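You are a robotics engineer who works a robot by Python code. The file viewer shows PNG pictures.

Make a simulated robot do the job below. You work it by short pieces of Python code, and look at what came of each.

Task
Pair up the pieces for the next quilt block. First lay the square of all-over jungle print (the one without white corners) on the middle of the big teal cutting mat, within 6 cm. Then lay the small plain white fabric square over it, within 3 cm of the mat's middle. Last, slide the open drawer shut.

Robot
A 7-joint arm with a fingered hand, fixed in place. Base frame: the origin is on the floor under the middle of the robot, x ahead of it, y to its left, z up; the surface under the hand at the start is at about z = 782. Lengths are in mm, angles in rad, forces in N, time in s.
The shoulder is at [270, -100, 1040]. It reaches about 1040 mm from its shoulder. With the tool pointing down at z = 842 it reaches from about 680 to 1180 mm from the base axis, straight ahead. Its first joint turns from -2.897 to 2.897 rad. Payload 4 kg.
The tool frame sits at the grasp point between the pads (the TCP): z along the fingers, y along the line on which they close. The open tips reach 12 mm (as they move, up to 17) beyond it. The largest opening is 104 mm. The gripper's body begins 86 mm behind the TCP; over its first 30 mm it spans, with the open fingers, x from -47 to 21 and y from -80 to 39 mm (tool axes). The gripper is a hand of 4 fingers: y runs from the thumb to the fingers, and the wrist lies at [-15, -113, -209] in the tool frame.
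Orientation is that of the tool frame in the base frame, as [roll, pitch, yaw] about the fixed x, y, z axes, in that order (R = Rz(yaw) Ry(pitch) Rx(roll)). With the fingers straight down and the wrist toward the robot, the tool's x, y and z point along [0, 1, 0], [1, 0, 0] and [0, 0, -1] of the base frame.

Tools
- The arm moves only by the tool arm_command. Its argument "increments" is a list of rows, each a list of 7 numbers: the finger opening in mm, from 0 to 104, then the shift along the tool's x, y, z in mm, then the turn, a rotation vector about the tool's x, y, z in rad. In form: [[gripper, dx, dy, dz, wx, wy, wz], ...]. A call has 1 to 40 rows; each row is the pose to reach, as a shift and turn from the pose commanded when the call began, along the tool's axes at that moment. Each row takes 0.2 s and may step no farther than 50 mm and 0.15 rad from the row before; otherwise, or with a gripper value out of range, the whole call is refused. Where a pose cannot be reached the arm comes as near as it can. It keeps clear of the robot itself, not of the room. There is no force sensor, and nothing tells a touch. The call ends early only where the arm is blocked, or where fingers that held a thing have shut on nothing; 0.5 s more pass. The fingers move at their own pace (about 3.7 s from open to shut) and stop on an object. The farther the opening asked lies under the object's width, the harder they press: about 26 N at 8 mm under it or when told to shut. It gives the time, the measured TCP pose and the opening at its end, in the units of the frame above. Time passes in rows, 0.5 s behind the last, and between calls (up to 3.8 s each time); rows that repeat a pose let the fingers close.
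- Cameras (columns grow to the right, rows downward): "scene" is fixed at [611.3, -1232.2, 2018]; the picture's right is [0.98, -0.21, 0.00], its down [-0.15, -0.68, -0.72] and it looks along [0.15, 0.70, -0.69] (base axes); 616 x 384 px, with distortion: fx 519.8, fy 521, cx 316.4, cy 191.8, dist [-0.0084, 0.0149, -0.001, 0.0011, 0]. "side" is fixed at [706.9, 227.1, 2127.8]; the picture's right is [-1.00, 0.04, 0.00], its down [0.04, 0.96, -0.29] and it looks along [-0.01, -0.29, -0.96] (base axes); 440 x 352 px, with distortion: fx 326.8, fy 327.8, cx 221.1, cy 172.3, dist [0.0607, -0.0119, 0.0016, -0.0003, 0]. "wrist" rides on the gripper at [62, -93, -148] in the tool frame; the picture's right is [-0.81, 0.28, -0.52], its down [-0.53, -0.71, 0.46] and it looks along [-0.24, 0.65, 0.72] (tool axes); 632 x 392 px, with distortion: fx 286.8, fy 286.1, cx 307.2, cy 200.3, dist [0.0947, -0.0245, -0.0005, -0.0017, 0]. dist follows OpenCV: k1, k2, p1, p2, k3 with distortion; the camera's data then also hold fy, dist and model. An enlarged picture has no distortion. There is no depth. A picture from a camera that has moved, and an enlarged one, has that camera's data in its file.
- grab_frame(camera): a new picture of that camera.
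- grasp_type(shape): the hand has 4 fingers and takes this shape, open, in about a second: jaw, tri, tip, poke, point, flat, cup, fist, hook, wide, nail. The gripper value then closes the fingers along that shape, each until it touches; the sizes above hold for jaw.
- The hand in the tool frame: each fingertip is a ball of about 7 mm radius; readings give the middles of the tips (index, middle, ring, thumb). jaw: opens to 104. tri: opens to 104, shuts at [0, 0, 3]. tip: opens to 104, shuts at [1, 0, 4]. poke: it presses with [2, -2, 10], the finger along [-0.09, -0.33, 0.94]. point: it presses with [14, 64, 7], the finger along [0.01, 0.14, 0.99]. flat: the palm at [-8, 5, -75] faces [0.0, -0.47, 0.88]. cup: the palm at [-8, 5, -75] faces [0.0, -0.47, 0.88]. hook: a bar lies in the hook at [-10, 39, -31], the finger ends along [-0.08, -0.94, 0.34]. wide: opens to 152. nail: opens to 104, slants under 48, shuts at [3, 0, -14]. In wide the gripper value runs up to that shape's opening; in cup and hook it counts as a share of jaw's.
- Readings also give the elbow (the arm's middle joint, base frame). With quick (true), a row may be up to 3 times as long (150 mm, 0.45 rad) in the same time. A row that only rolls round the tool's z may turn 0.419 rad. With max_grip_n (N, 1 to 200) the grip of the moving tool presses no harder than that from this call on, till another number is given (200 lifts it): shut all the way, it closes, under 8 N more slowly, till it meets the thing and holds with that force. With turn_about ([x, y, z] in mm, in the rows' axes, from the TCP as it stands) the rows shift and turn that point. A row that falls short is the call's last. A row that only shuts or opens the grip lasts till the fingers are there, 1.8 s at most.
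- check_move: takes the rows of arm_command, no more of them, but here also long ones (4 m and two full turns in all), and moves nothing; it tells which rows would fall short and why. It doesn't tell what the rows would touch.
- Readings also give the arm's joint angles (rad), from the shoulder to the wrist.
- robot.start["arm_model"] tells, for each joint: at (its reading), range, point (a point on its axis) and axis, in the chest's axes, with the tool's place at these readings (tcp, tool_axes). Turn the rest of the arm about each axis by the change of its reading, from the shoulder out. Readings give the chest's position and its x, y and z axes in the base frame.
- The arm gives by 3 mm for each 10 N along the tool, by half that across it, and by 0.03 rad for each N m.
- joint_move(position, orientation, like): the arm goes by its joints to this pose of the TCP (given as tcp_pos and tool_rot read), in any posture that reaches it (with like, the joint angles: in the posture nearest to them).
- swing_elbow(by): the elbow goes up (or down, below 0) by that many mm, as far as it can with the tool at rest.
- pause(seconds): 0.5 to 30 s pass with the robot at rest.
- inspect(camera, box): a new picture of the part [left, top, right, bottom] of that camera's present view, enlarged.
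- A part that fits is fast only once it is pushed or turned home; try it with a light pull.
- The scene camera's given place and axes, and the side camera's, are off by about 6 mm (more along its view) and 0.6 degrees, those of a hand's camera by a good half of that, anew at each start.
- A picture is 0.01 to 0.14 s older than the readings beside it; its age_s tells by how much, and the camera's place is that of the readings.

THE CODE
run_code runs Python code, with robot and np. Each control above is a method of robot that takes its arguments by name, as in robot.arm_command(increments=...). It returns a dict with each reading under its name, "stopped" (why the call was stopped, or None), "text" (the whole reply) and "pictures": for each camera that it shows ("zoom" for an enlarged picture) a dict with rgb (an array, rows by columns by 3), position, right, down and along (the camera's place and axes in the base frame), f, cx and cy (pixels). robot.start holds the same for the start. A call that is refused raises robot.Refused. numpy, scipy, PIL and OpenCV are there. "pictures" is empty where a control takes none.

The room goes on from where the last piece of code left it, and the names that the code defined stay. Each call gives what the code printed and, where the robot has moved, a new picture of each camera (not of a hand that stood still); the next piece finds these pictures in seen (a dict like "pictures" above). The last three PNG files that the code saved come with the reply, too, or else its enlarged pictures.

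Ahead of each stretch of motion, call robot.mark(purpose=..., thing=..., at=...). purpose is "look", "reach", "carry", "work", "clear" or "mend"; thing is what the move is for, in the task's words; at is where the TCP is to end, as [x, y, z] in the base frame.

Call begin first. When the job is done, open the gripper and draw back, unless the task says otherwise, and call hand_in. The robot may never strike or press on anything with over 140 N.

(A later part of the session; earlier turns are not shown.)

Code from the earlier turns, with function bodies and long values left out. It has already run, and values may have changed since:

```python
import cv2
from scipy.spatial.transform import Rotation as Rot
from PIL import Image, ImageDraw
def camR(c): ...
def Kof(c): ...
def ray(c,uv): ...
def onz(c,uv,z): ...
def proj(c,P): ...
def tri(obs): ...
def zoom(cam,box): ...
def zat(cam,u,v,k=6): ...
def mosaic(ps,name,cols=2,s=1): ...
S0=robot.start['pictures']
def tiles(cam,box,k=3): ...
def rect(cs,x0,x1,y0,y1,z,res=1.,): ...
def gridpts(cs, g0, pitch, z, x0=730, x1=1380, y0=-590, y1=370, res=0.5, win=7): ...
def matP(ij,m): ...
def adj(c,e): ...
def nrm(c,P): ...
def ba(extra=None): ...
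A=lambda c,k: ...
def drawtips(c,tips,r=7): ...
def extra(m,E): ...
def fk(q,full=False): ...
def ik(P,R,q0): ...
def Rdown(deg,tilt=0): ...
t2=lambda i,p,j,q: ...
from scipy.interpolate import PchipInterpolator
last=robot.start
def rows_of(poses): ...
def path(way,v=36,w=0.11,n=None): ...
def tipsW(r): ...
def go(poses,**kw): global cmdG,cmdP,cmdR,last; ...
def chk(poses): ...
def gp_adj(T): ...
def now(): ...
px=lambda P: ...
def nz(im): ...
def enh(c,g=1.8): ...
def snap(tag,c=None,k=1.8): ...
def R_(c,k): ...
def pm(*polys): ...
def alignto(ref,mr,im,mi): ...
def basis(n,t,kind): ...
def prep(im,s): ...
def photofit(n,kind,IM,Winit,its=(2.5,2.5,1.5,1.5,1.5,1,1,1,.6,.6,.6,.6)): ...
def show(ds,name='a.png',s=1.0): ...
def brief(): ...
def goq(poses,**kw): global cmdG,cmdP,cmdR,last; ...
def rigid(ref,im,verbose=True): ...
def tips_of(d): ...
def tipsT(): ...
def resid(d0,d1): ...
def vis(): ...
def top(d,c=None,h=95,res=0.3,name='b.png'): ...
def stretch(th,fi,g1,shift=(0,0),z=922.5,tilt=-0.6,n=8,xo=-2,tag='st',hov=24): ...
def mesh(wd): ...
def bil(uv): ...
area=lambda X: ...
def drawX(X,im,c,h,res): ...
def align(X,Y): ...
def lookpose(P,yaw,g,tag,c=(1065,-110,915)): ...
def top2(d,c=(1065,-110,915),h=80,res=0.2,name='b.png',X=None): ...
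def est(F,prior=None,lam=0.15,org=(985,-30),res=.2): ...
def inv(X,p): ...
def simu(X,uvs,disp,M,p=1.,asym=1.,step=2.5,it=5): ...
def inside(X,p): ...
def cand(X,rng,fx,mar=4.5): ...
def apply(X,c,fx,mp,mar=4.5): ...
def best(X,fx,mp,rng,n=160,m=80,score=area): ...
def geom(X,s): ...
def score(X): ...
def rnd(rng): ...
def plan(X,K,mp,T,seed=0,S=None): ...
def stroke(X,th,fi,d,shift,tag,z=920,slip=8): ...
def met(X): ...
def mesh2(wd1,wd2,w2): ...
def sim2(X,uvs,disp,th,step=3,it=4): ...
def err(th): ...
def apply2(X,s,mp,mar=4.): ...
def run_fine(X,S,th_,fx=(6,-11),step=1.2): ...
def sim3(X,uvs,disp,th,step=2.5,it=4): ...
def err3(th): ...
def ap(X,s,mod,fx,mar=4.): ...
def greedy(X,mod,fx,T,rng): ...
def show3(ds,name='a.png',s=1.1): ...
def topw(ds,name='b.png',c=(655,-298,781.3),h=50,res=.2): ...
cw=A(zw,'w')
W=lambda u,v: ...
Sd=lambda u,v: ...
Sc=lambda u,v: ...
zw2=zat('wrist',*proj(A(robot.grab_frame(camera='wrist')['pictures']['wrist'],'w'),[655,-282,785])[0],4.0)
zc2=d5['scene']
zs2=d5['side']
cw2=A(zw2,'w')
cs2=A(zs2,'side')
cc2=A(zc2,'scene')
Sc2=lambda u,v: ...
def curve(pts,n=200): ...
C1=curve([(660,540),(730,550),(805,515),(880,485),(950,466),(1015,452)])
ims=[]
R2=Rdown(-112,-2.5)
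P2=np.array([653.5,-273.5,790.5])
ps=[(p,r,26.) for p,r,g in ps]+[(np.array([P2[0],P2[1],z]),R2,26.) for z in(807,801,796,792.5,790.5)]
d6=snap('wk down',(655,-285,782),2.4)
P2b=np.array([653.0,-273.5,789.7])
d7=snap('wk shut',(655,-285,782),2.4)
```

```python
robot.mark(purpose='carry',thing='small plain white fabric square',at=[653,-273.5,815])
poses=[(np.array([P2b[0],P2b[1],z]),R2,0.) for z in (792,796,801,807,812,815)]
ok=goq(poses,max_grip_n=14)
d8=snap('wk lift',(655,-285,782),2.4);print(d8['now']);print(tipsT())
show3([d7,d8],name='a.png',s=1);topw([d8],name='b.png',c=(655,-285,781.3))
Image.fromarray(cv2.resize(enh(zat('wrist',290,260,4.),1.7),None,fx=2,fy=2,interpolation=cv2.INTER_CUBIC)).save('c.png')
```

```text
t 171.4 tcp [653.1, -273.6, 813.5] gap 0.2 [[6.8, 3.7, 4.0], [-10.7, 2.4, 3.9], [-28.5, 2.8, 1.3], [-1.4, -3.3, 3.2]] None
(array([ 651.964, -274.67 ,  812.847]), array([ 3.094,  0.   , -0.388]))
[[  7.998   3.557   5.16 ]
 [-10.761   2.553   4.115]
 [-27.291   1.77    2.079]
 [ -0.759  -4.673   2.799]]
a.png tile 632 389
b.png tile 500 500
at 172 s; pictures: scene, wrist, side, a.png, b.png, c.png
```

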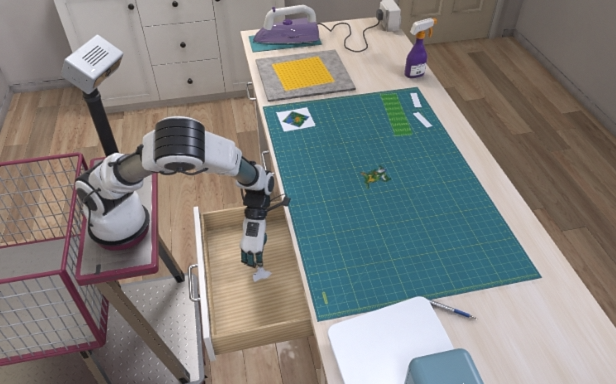

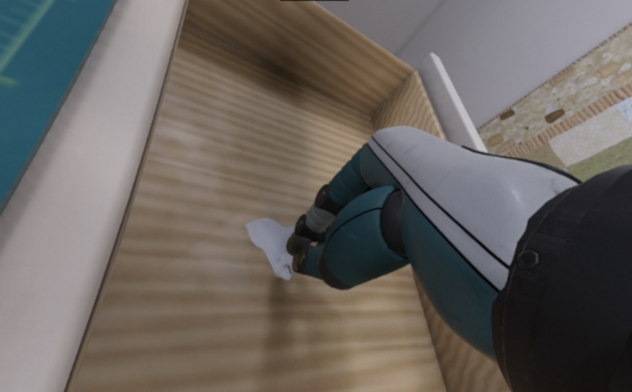

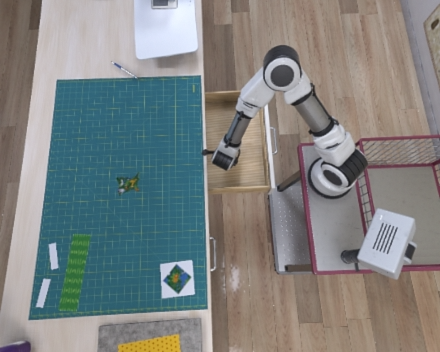

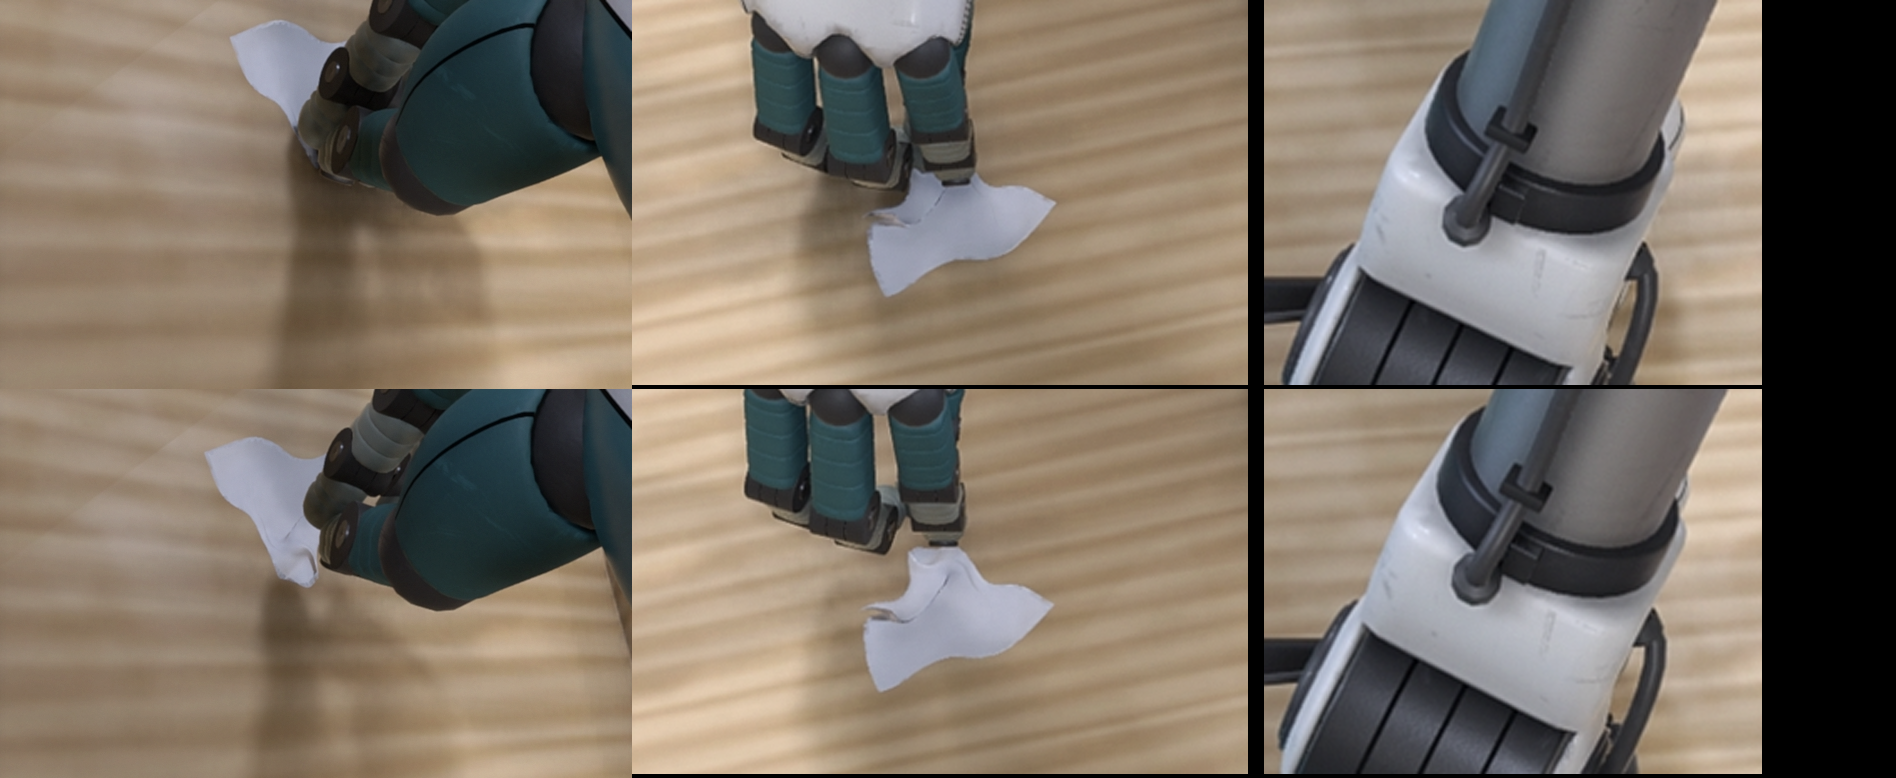

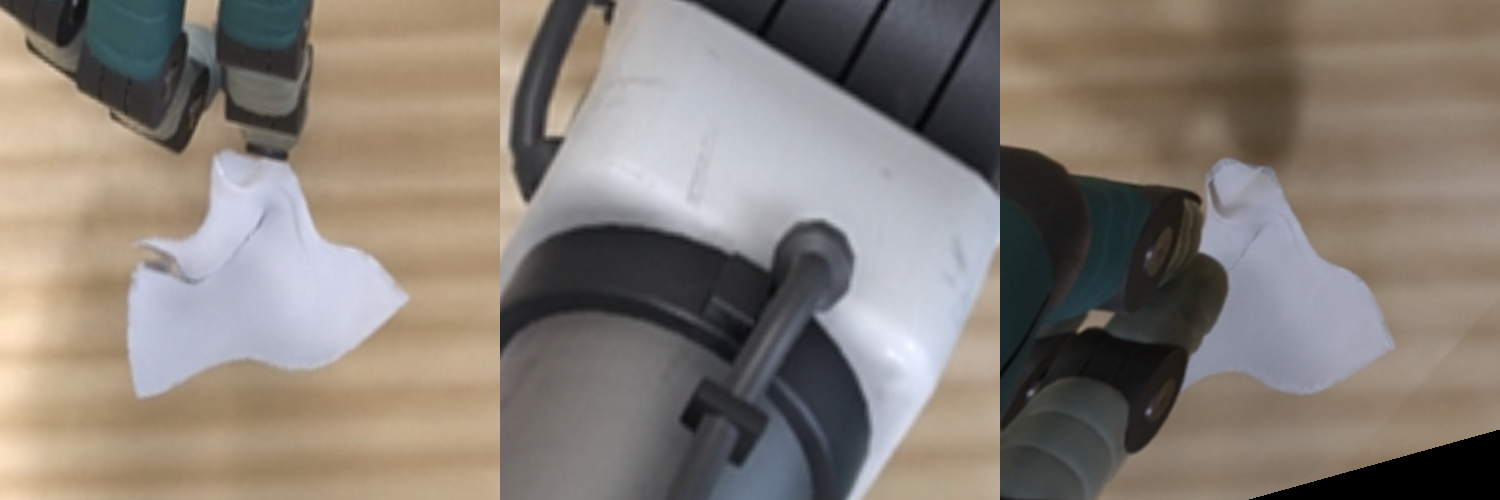

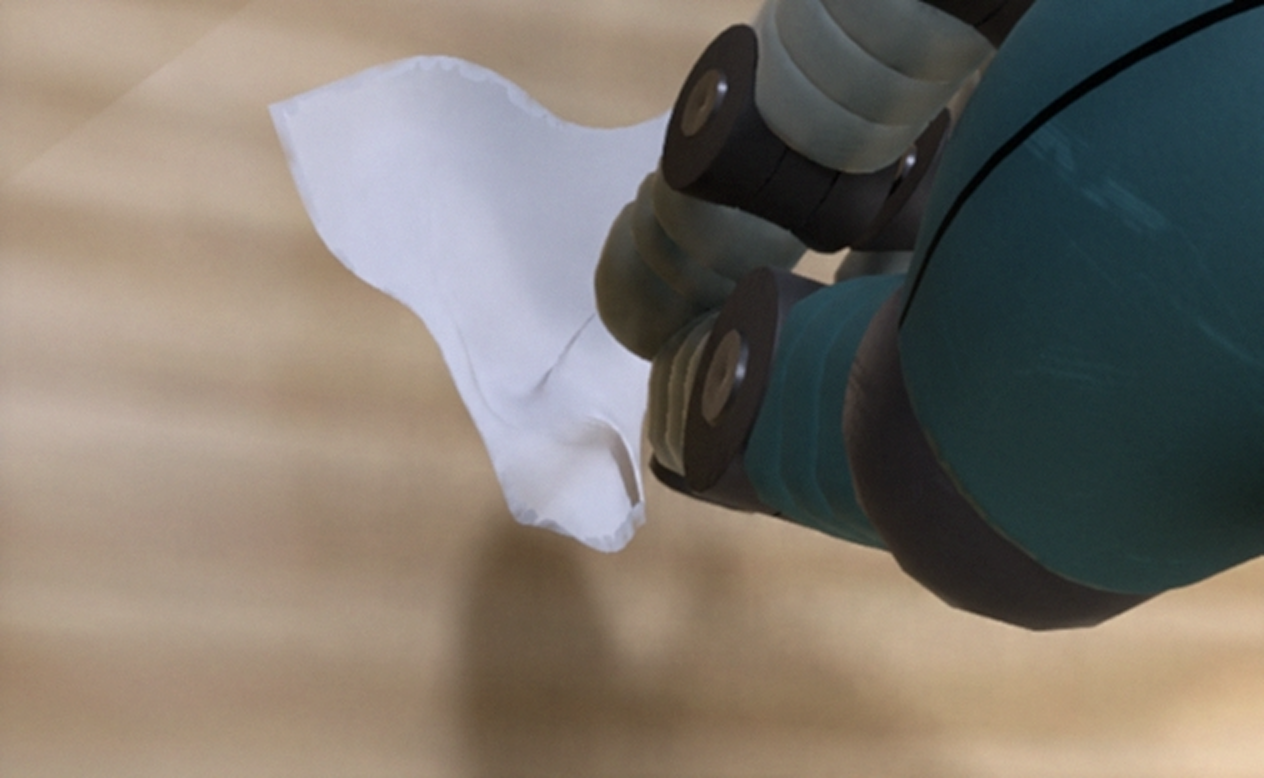

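```python
def big(c,tag=None,kw=4.5):
    c=np.array(c,float)
    zw=zat('wrist',*proj(A(robot.grab_frame(camera='wrist')['pictures']['wrist'],'w'),c)[0],kw)
    zs=zat('side',*proj(A(S0['side'],'side'),c)[0],6);zc=zat('scene',*proj(A(S0['scene'],'scene'),c)[0],6)
    return {'w':A(zw,'w'),'side':A(zs,'side'),'scene':A(zc,'scene')}
def rectshow(B,c,h=40,res=.1,keys=('scene','w'),name='a.png',marks=()):
    ims=[]
    for k in keys:
        im=np.ascontiguousarray(enh(rect([B[k]],c[0]-h,c[0]+h,c[1]-h,c[1]+h,c[2],res),1.5 if k=='w' else 1.15))
        for x in range(int(np.ceil((c[0]-h)/10))*10,int(c[0]+h),10):
            u=int((x-c[0]+h)/res);cv2.line(im,(u,0),(u,8),(0,0,0),1);cv2.putText(im,str(x),(u-14,22),0,.45,(0,0,0),1)
        for y in range(int(np.ceil((c[1]-h)/10))*10,int(c[1]+h),10):
            v=int((c[1]+h-y)/res);cv2.line(im,(0,v),(8,v),(0,0,0),1);cv2.putText(im,str(y),(10,v+4),0,.45,(0,0,0),1)
        for m in marks:
            q=onz(B[k],proj(B[k],m)[0],c[2]);cv2.drawMarker(im,(int((q[0]-c[0]+h)/res),int((c[1]+h-q[1])/res)),(255,0,0),cv2.MARKER_CROSS,12,1)
        ims.append(im)
    mosaic(ims,name,len(keys))
def rtri(B,c,pts,h=40,res=.1):
    n=int(2*h/res)
    return tri([(B[k],proj(B[k],[c[0]-h+(u%n)*res,c[1]+h-v*res,c[2]])[0]) for k,(u,v) in pts.items()])
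cB=(658,-293,781.5);B8=big(cB);rectshow(B8,cB)
rectshow({k:A(d6[k],k) for k in('scene','w')},cB,name='b.png')
```

```text
a.png tile 800 800
b.png tile 800 800
at 172 s; pictures: a.png, b.png
```

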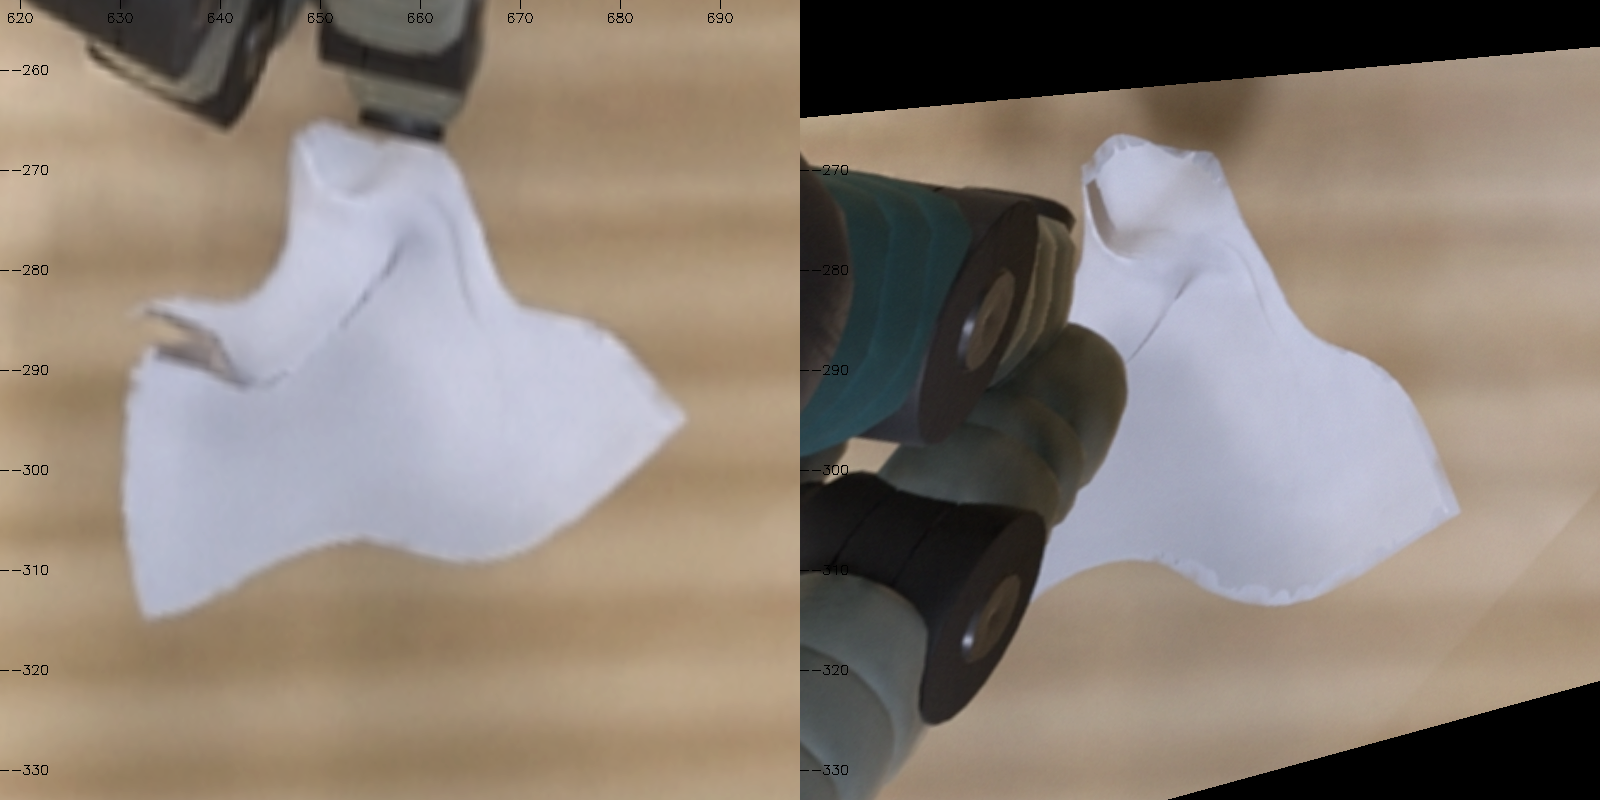

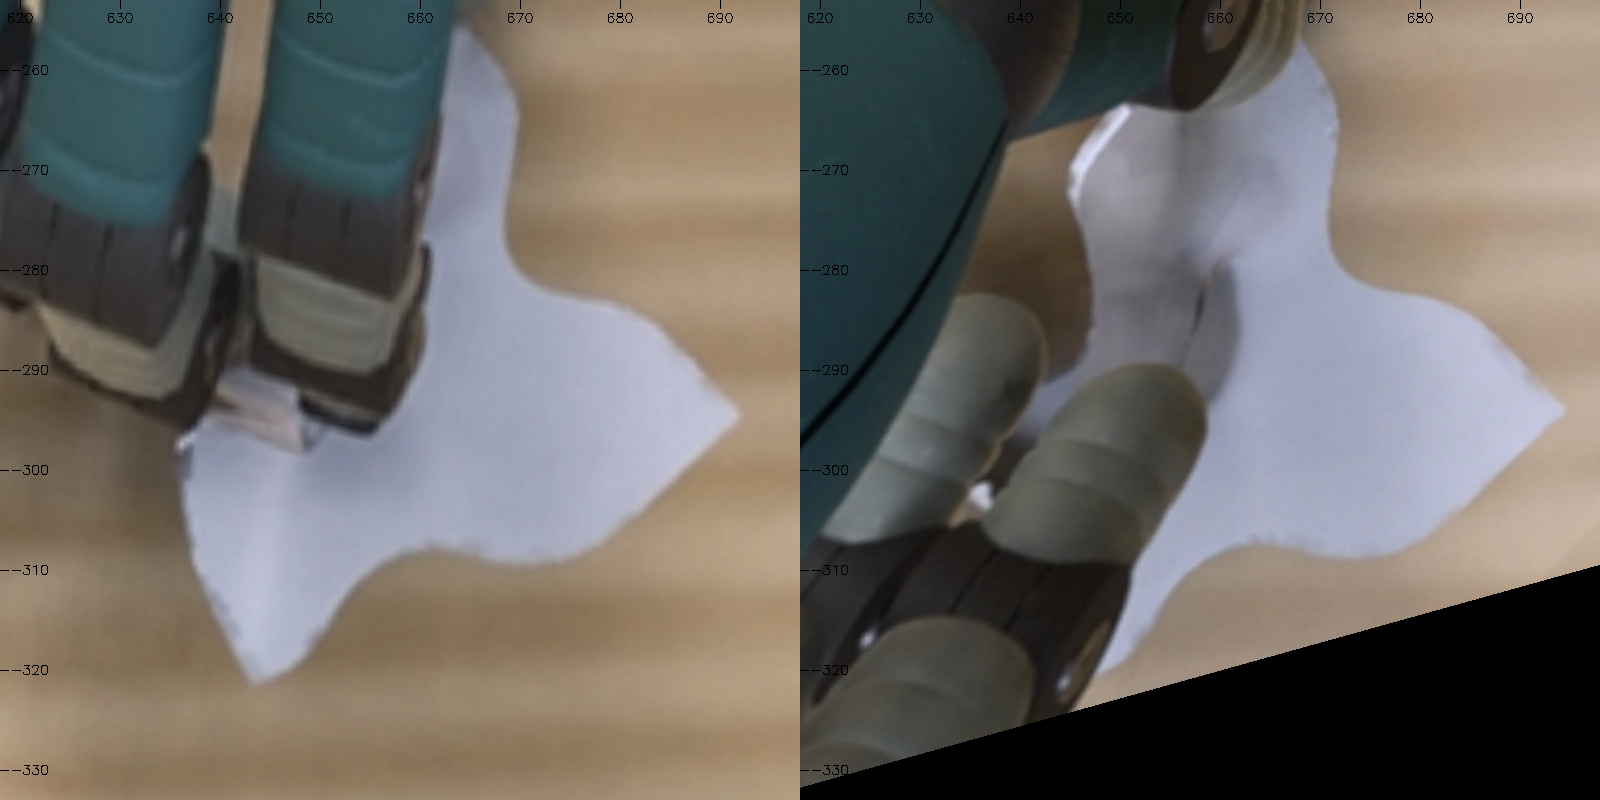

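```python
R3=Rdown(-20,0.0);P3=np.array([675.7,-301.6,805.])
ps=path([(np.array([674,-300.,813.]),R3,26.),(P3,R3,26.)],w=0.135,v=8)
ps=[(p,r,26.) for p,r,g in ps]
chk(ps)
robot.mark(purpose='mend',thing='small plain white fabric square',at=[675.7,-301.6,791])
ok=goq(ps,max_grip_n=14)
print(now());print(tipsT())
cB=(668,-298,781.5);B9=big(cB,kw=3.5);rectshow(B9,cB,res=.125,keys=('scene','side','w'))
```

```text
16 every row is in reach
fingertips at the last pose, as now bent (base frame): [[683.0, -296.0, 800.0], [676.0, -312.0, 801.0], [670.0, -328.0, 803.0], [672.0, -301.0, 802.0]]
t 175.4 tcp [677.8, -300.1, 804.4] gap 23.8 [[5.9, 20.1, 4.2], [-10.9, 20.2, 4.5], [-28.0, 21.0, -0.9], [0.9, -21.0, 3.1]] None
(array([ 677.556, -301.095,  802.609]), array([-3.139,  0.003,  1.214]))
[[  6.909  20.152   5.   ]
 [ -9.836  20.926   5.   ]
 [-27.521  22.042   1.   ]
 [  0.746 -20.172   4.   ]]
a.png tile 640 640
at 175 s; pictures: scene, wrist, side, a.png
```

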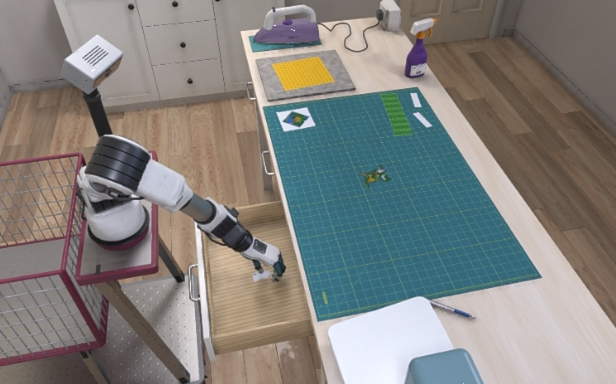

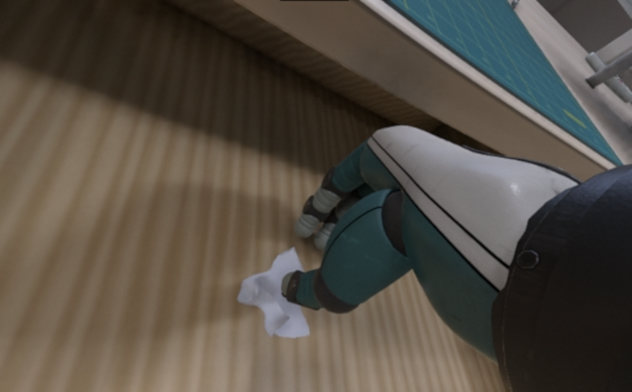

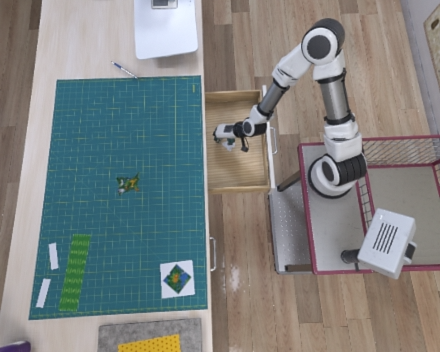

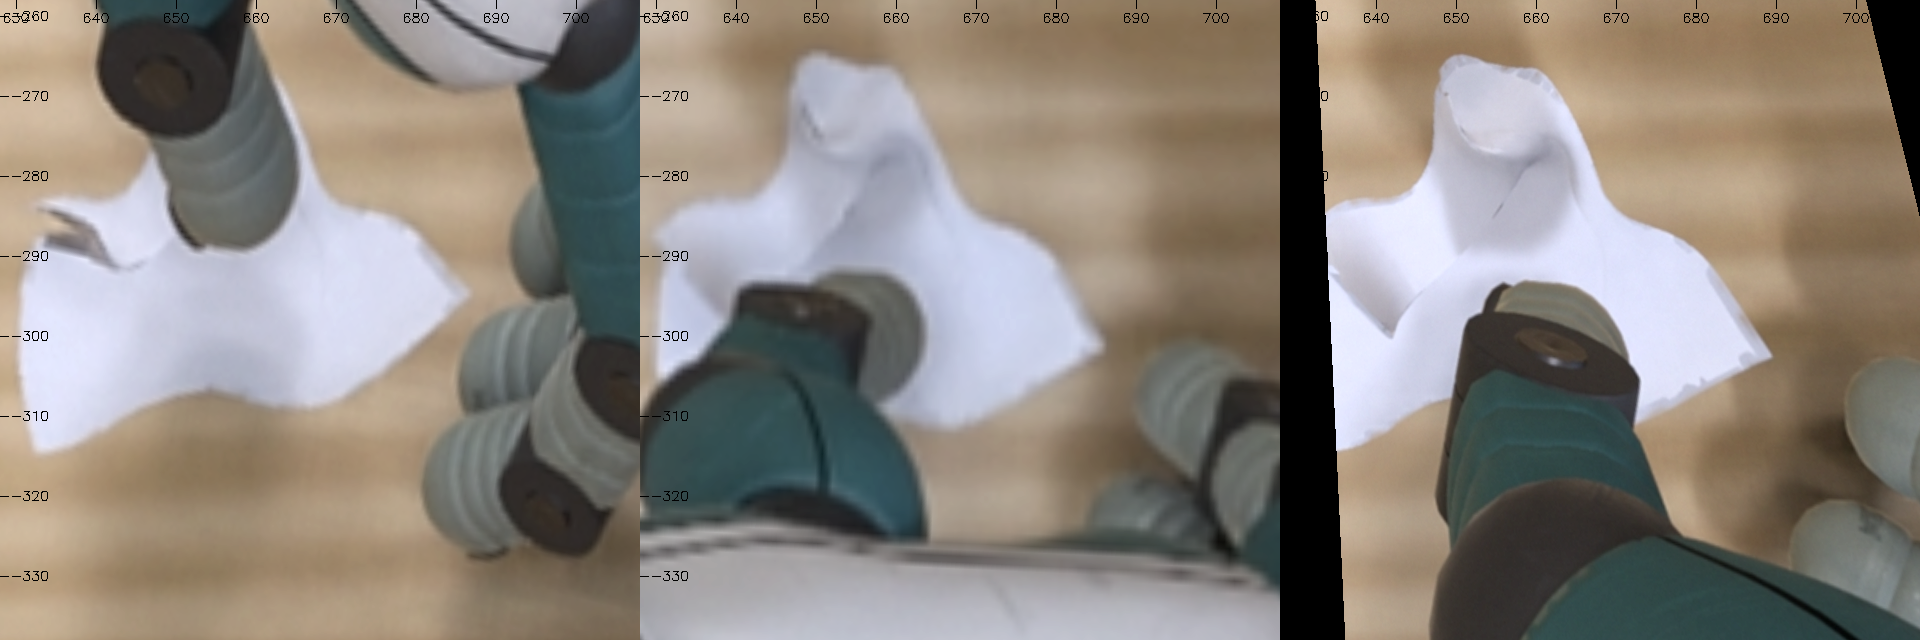

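```python
f=lambda **p: rtri(B9,cB,p,res=.125)
print('corner',f(scene=(470,294),side=(463,348)),f(scene=(470,294),w=(492,357)))
print('index',f(scene=(566,243),side=(552,397)))
print('thumb',f(scene=(234,172),side=(221,338)))
print('S bay',f(scene=(215,391),side=(215,405)))
print('E',f(scene=(118,270),w=(1394-1280,338)))
Pn,e=now();Rn_=Rot.from_euler('xyz',e).as_matrix();print(Pn+np.array(last['fingertips'])@Rn_.T)
print('corner in tool',(f(scene=(470,294),side=(463,348))[0]-Pn)@Rn_)
```

```text
corner (array([ 686.183, -299.195,  787.412]), [0.2, 0.2]) (array([ 686.536, -299.305,  787.653]), [0.2, 0.2])
index (array([ 697.361, -301.022,  798.174]), [0.2, 0.2])
thumb (array([ 656.461, -293.236,  799.435]), [0.1, 0.1])
S bay (array([ 654.879, -308.015,  783.025]), [0.1, 0.1])
E (array([ 641.839, -296.787,  787.955]), [0.8, 0.8])
[[ 698.437 -302.587  798.341]
 [ 692.669 -318.368  798.099]
 [ 687.472 -334.659  803.556]
 [ 658.179 -292.933  799.554]]
corner in tool [ 4.842  7.458 15.163]
at 175 s; pictures: none, as the robot has not moved
```

```python
P3b=P3-1.5*R3[:,1];P3b[2]=791.8
ok=goq([(np.r_[P3b[:2],z],R3,26.) for z in(802,797,793.5,791.8)],max_grip_n=14)
print(now());print(tipsT())
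B10=big(cB,kw=3.5);rectshow(B10,cB,res=.125,keys=('scene','side','w'))
```

```text
t 176.3 tcp [675.5, -301.3, 794.2] gap 24.3 [[5.9, 20.1, 4.2], [-10.9, 20.2, 4.5], [-28.0, 21.0, -0.9], [0.9, -21.0, 3.1]] None
(array([ 675.649, -301.646,  792.411]), array([-3.137,  0.   ,  1.216]))
[[  6.567  20.713   4.8  ]
 [-10.52   20.547   4.8  ]
 [-27.265  21.321   0.8  ]
 [  1.002 -20.893   3.8  ]]
a.png tile 640 640
at 176 s; pictures: scene, wrist, side, a.png
```

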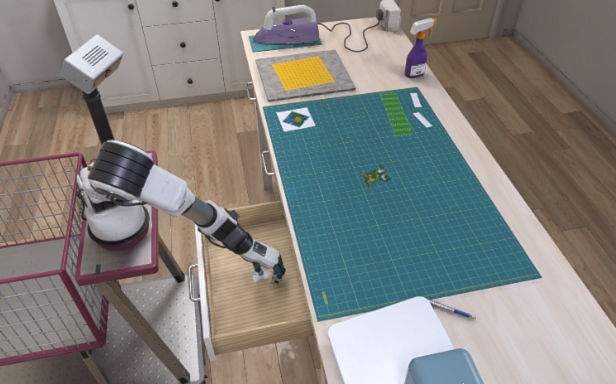

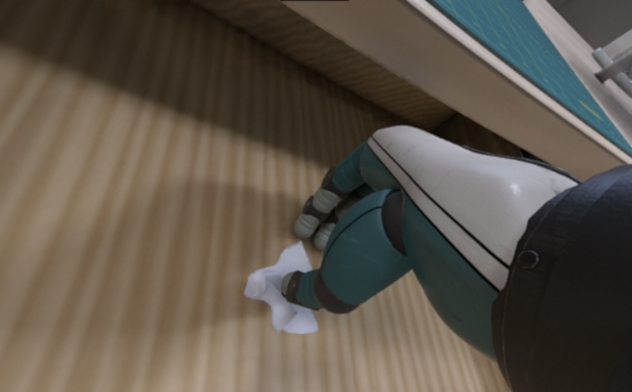

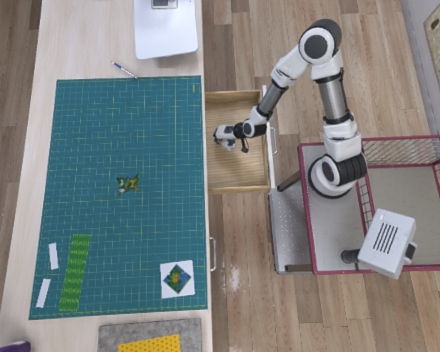

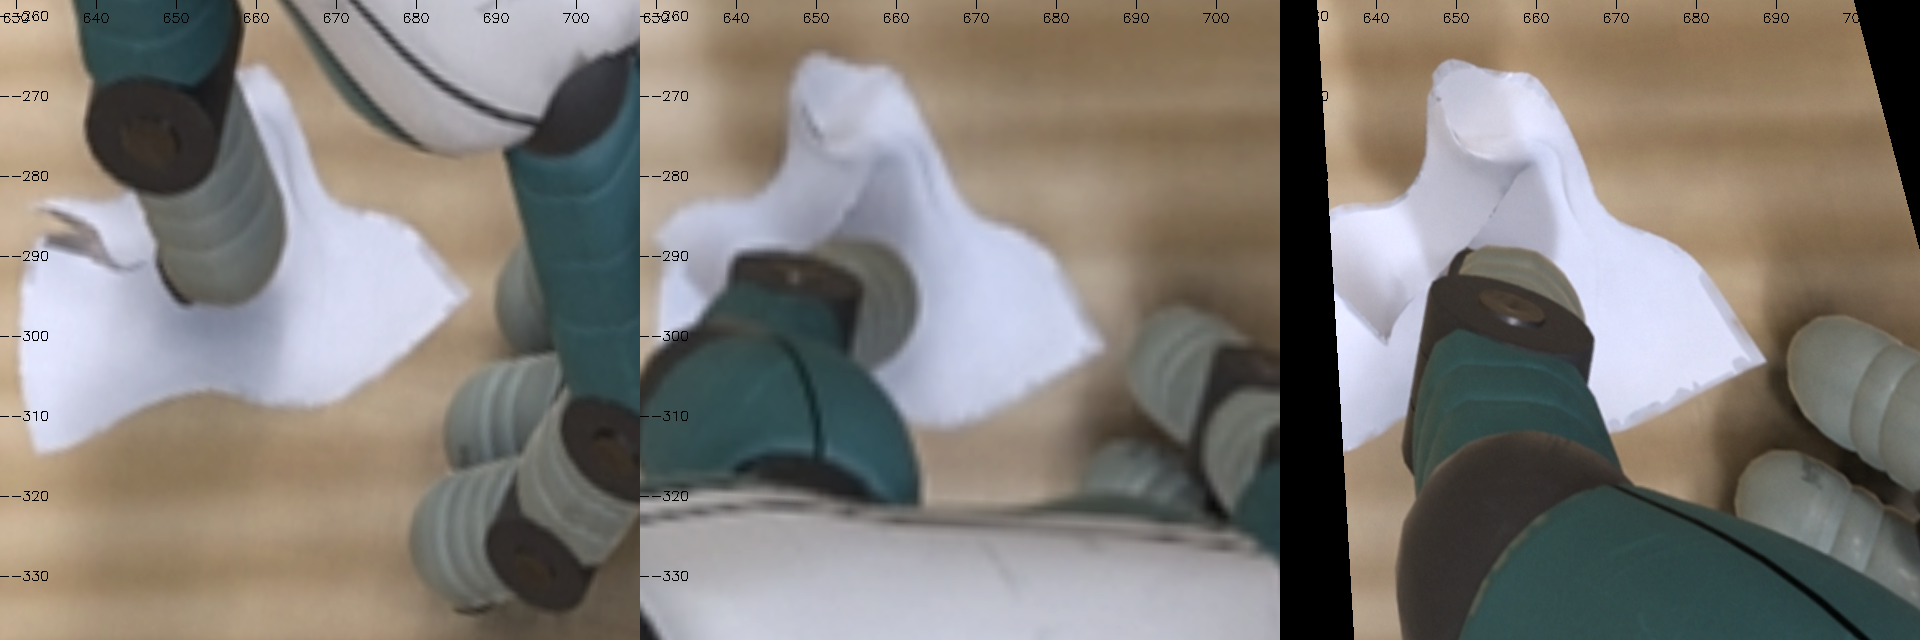

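```python
P3c=P3b-5*R3[:,1]
ok=goq([(P3b-2*R3[:,1],R3,20.),(P3c,R3,13.),(P3c,R3,13.)],max_grip_n=12)
print(now());print(tipsT())
B11=big(cB,kw=3.5);rectshow(B11,cB,res=.125,keys=('scene','side','w'))
```

```text
t 177.4 tcp [671.8, -299.5, 791.7] gap 15.9 [[6.0, 10.4, 1.8], [-10.9, 11.4, 2.1], [-26.5, 11.3, -0.1], [2.0, -1.8, -1.8]] None
(array([ 672.971, -299.533,  790.214]), array([ 3.139, -0.   ,  1.222]))
[[  6.477  10.847   2.8  ]
 [ -9.926  12.56    2.8  ]
 [-26.073  12.052   0.8  ]
 [  2.971  -1.711  -1.2  ]]
a.png tile 640 640
at 177 s; pictures: scene, wrist, side, a.png
```

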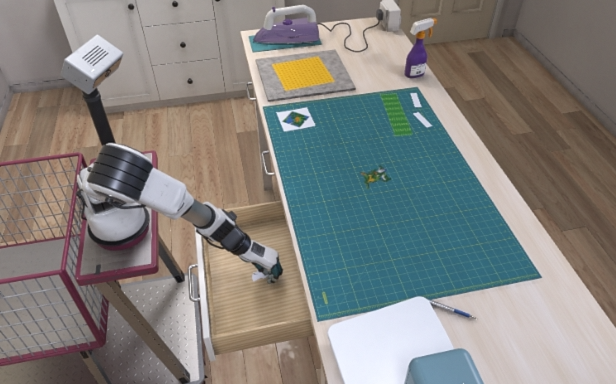

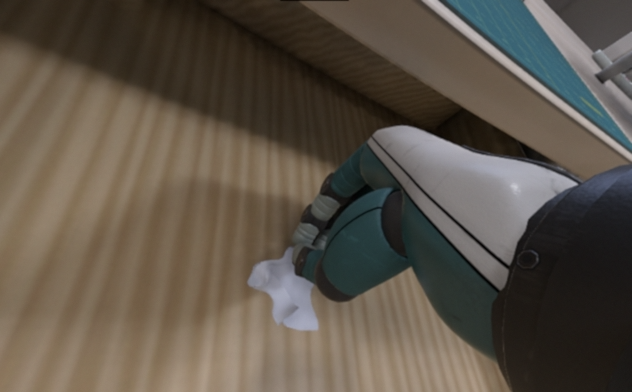

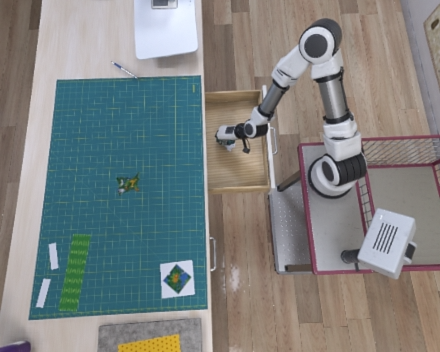

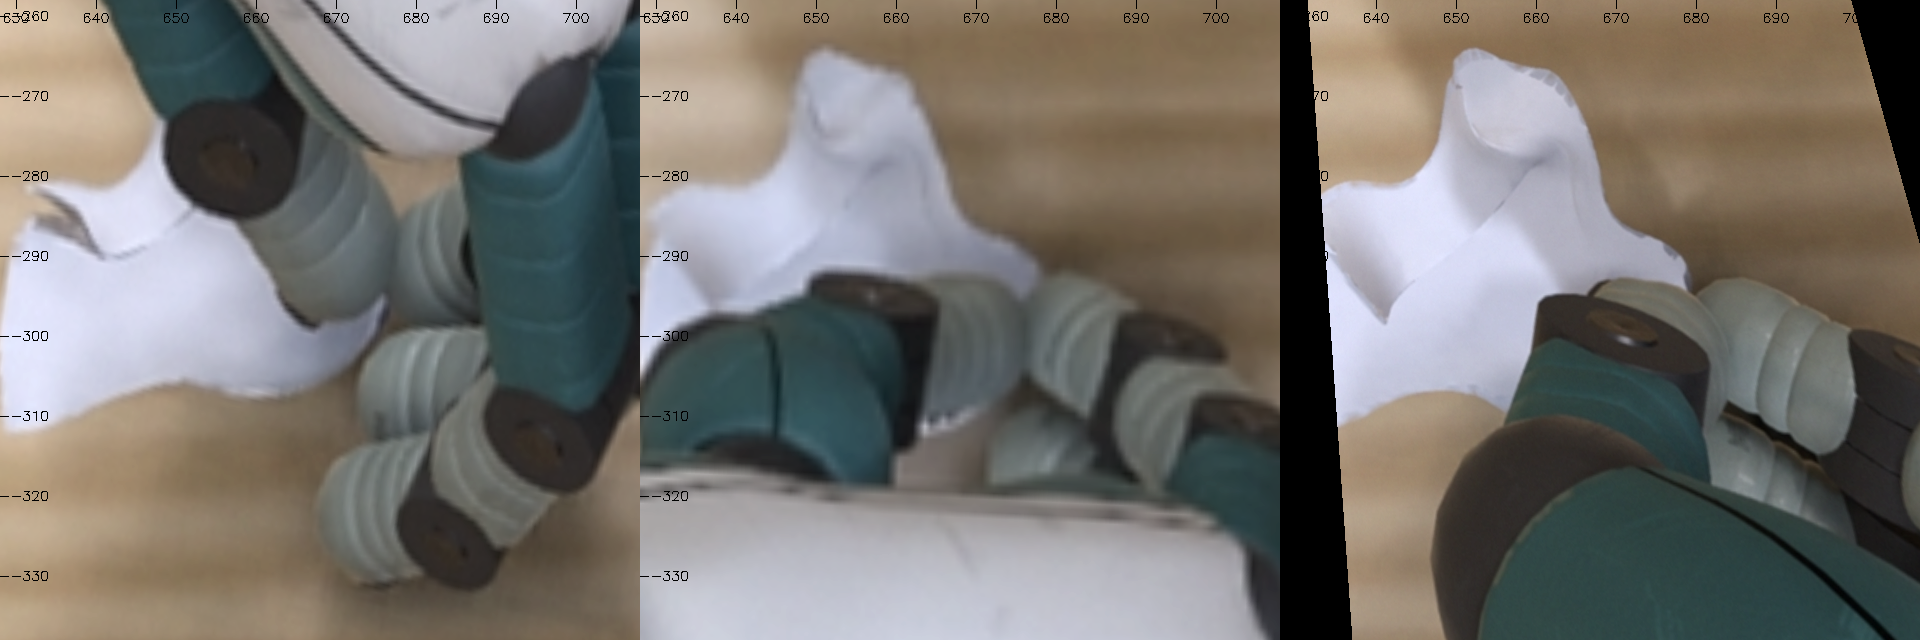

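```python
c_=(676,-299,787);Bz=big(c_,kw=6);rectshow(Bz,c_,h=20,res=.0625,keys=('scene','side','w'));print(now());print(tipsT())
```

```text
a.png tile 640 640
(array([ 672.971, -299.533,  790.214]), array([ 3.139, -0.   ,  1.222]))
[[  6.477  10.847   2.8  ]
 [ -9.926  12.56    2.8  ]
 [-26.073  12.052   0.8  ]
 [  2.971  -1.711  -1.2  ]]
at 177 s; pictures: scene, wrist, side, a.png
```

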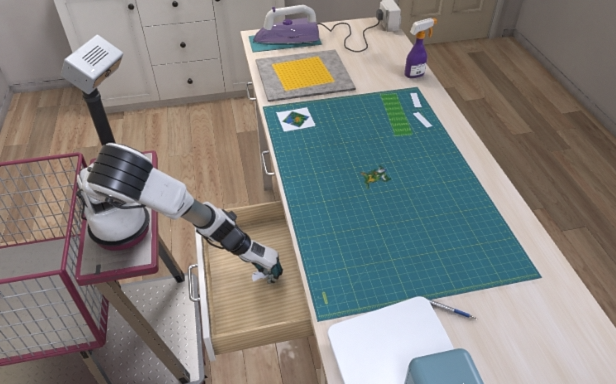

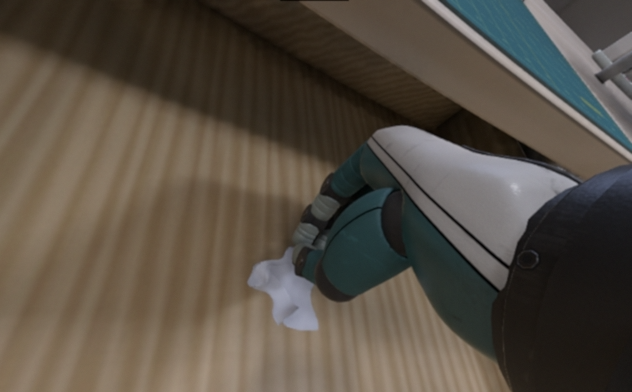

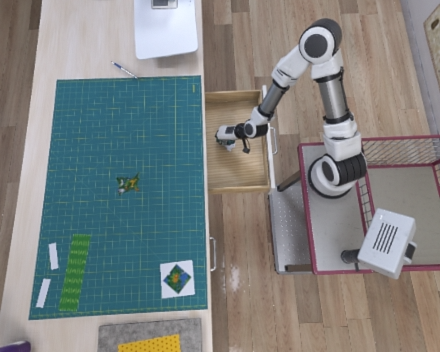

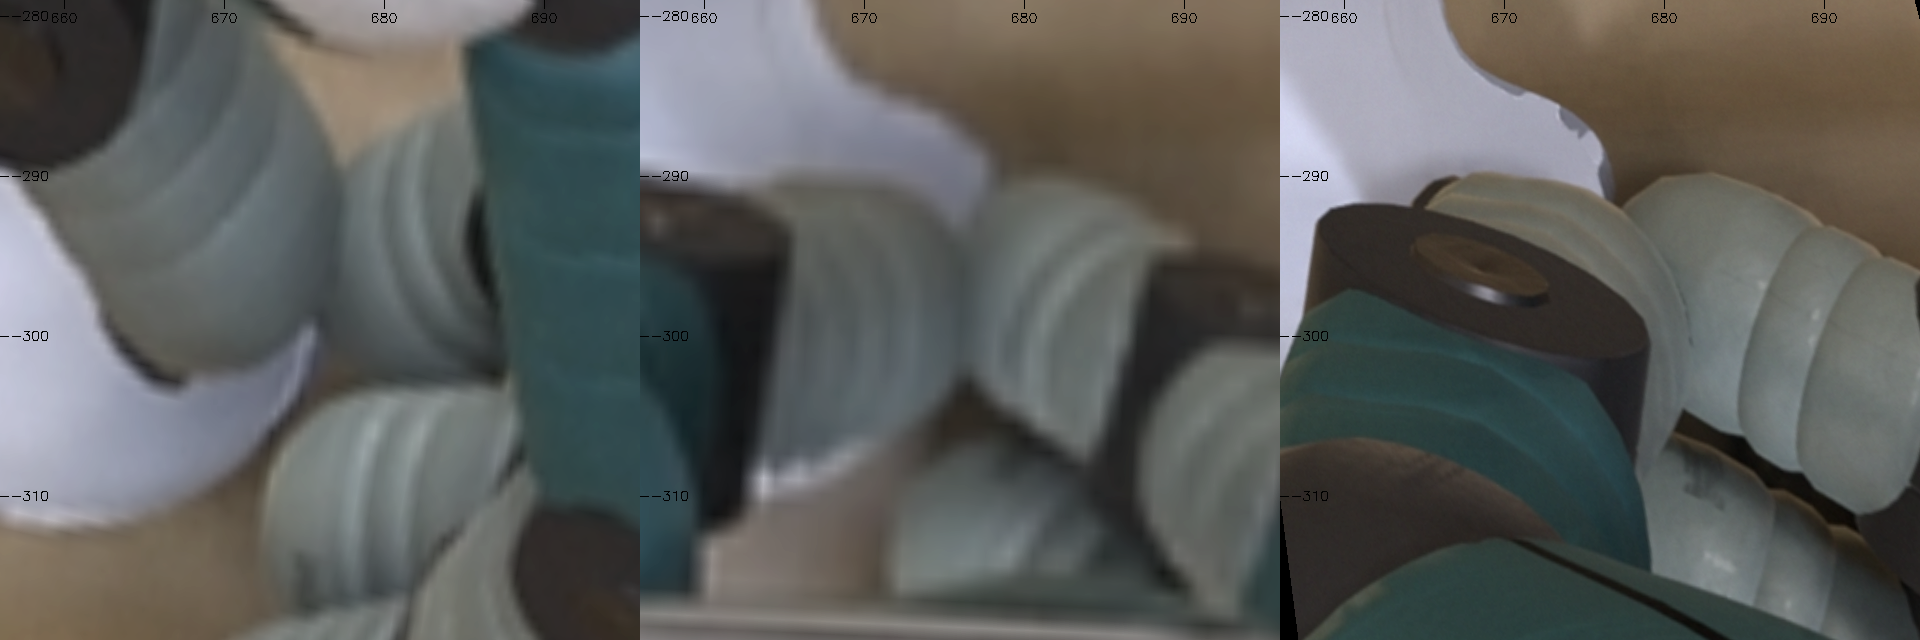

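```python
robot.mark(purpose='carry',thing='small plain white fabric square',at=[float(P3c[0]),float(P3c[1]),808])
ok=goq([(np.r_[P3c[:2],z],R3,0.) for z in(792,794,797,801,805,808)],max_grip_n=7)
print(now());print(tipsT())
B12=big(cB,kw=3.5);rectshow(B12,cB,res=.125,keys=('scene','side','w'))
```

```text
t 178.9 tcp [671.1, -299.3, 805.5] gap 0.1 [[5.4, 5.5, 4.6], [-11.1, 4.8, 3.9], [-27.0, 3.3, 0.3], [-0.5, -5.1, 3.3]] stopped in row 6: the held thing left the tool; the commanded pose is now the measured one
(array([ 670.405, -298.512,  804.501]), array([-3.14, -0.  ,  1.22]))
[[  6.046   4.085   3.508]
 [-10.099   3.541   2.492]
 [-26.584   2.057   0.475]
 [  0.427  -5.58    2.497]]
a.png tile 640 640
at 179 s; pictures: scene, wrist, side, a.png
```

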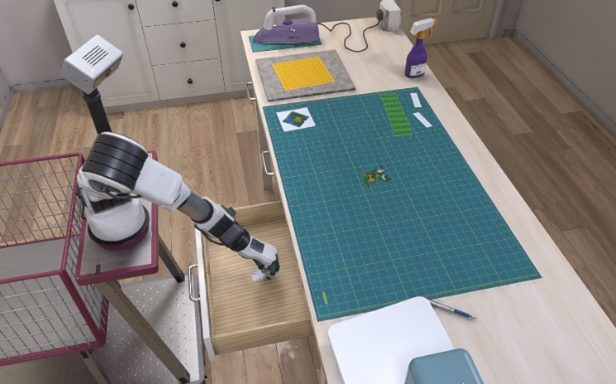

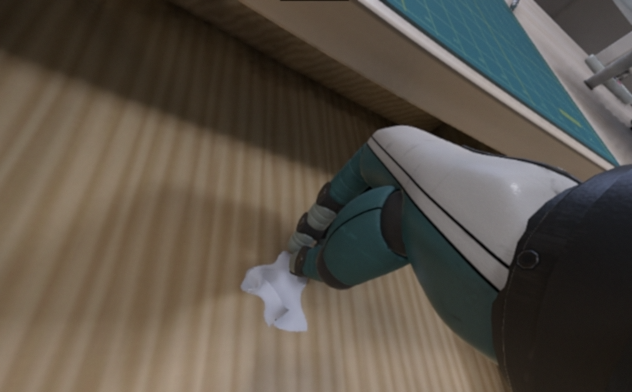

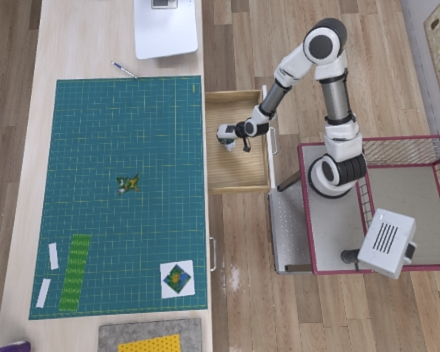

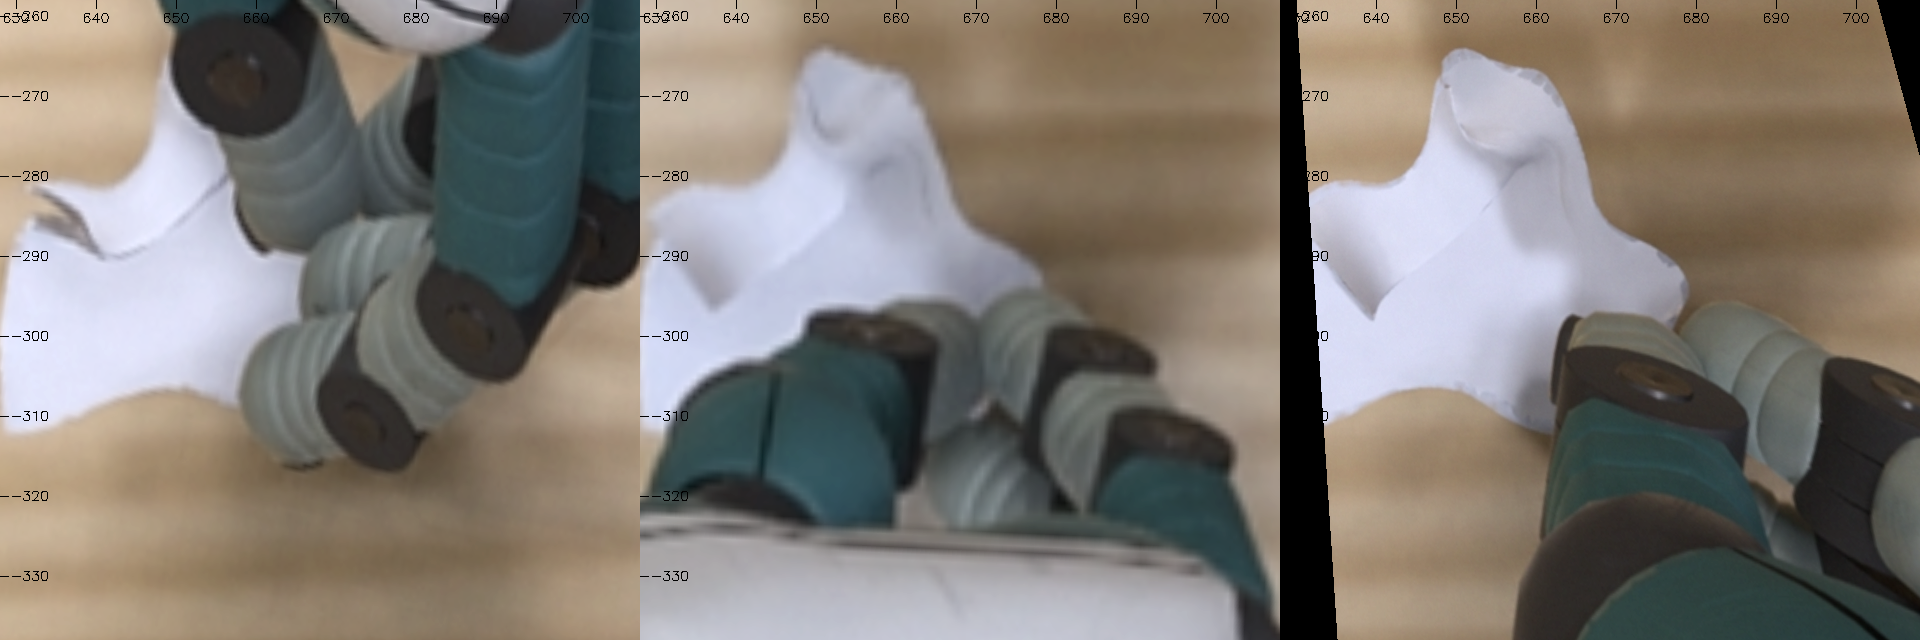

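```python
robot.mark(purpose='mend',thing='small plain white fabric square',at=[656,-294,814])
P4=np.array([656,-294,814.])
ps=path([(P4,R3,56.)],n=5)
ps=[(p,r,g2) for (p,r,g),g2 in zip(ps,(10,30,56,56,56))]
ok=goq(ps,max_grip_n=7)
print(now());print(tipsT());print(last['text'].split('joint angles')[1].split('\n')[0])
cB=(655,-292,781.5);B13=big(cB,kw=3.5);rectshow(B13,cB,res=.125,keys=('scene','side','w'))
```

```text
t 180.3 tcp [655.4, -293.0, 815.0] gap 54.7 [[5.2, 34.7, 5.1], [-11.4, 35.0, 3.5], [-27.8, 36.1, 0.8], [-0.8, -36.2, 3.0]] None
(array([ 655.618, -293.117,  813.809]), array([-3.139,  0.001,  1.222]))
[[  6.93   33.66    3.   ]
 [-10.157  33.494   3.   ]
 [-27.842  34.61   -1.   ]
 [  0.245 -37.336   2.   ]]
: [1.293, 0.688, 0.846, 2.532, 0.48, -0.597, -0.887]
a.png tile 640 640
at 180 s; pictures: scene, wrist, side, a.png
```

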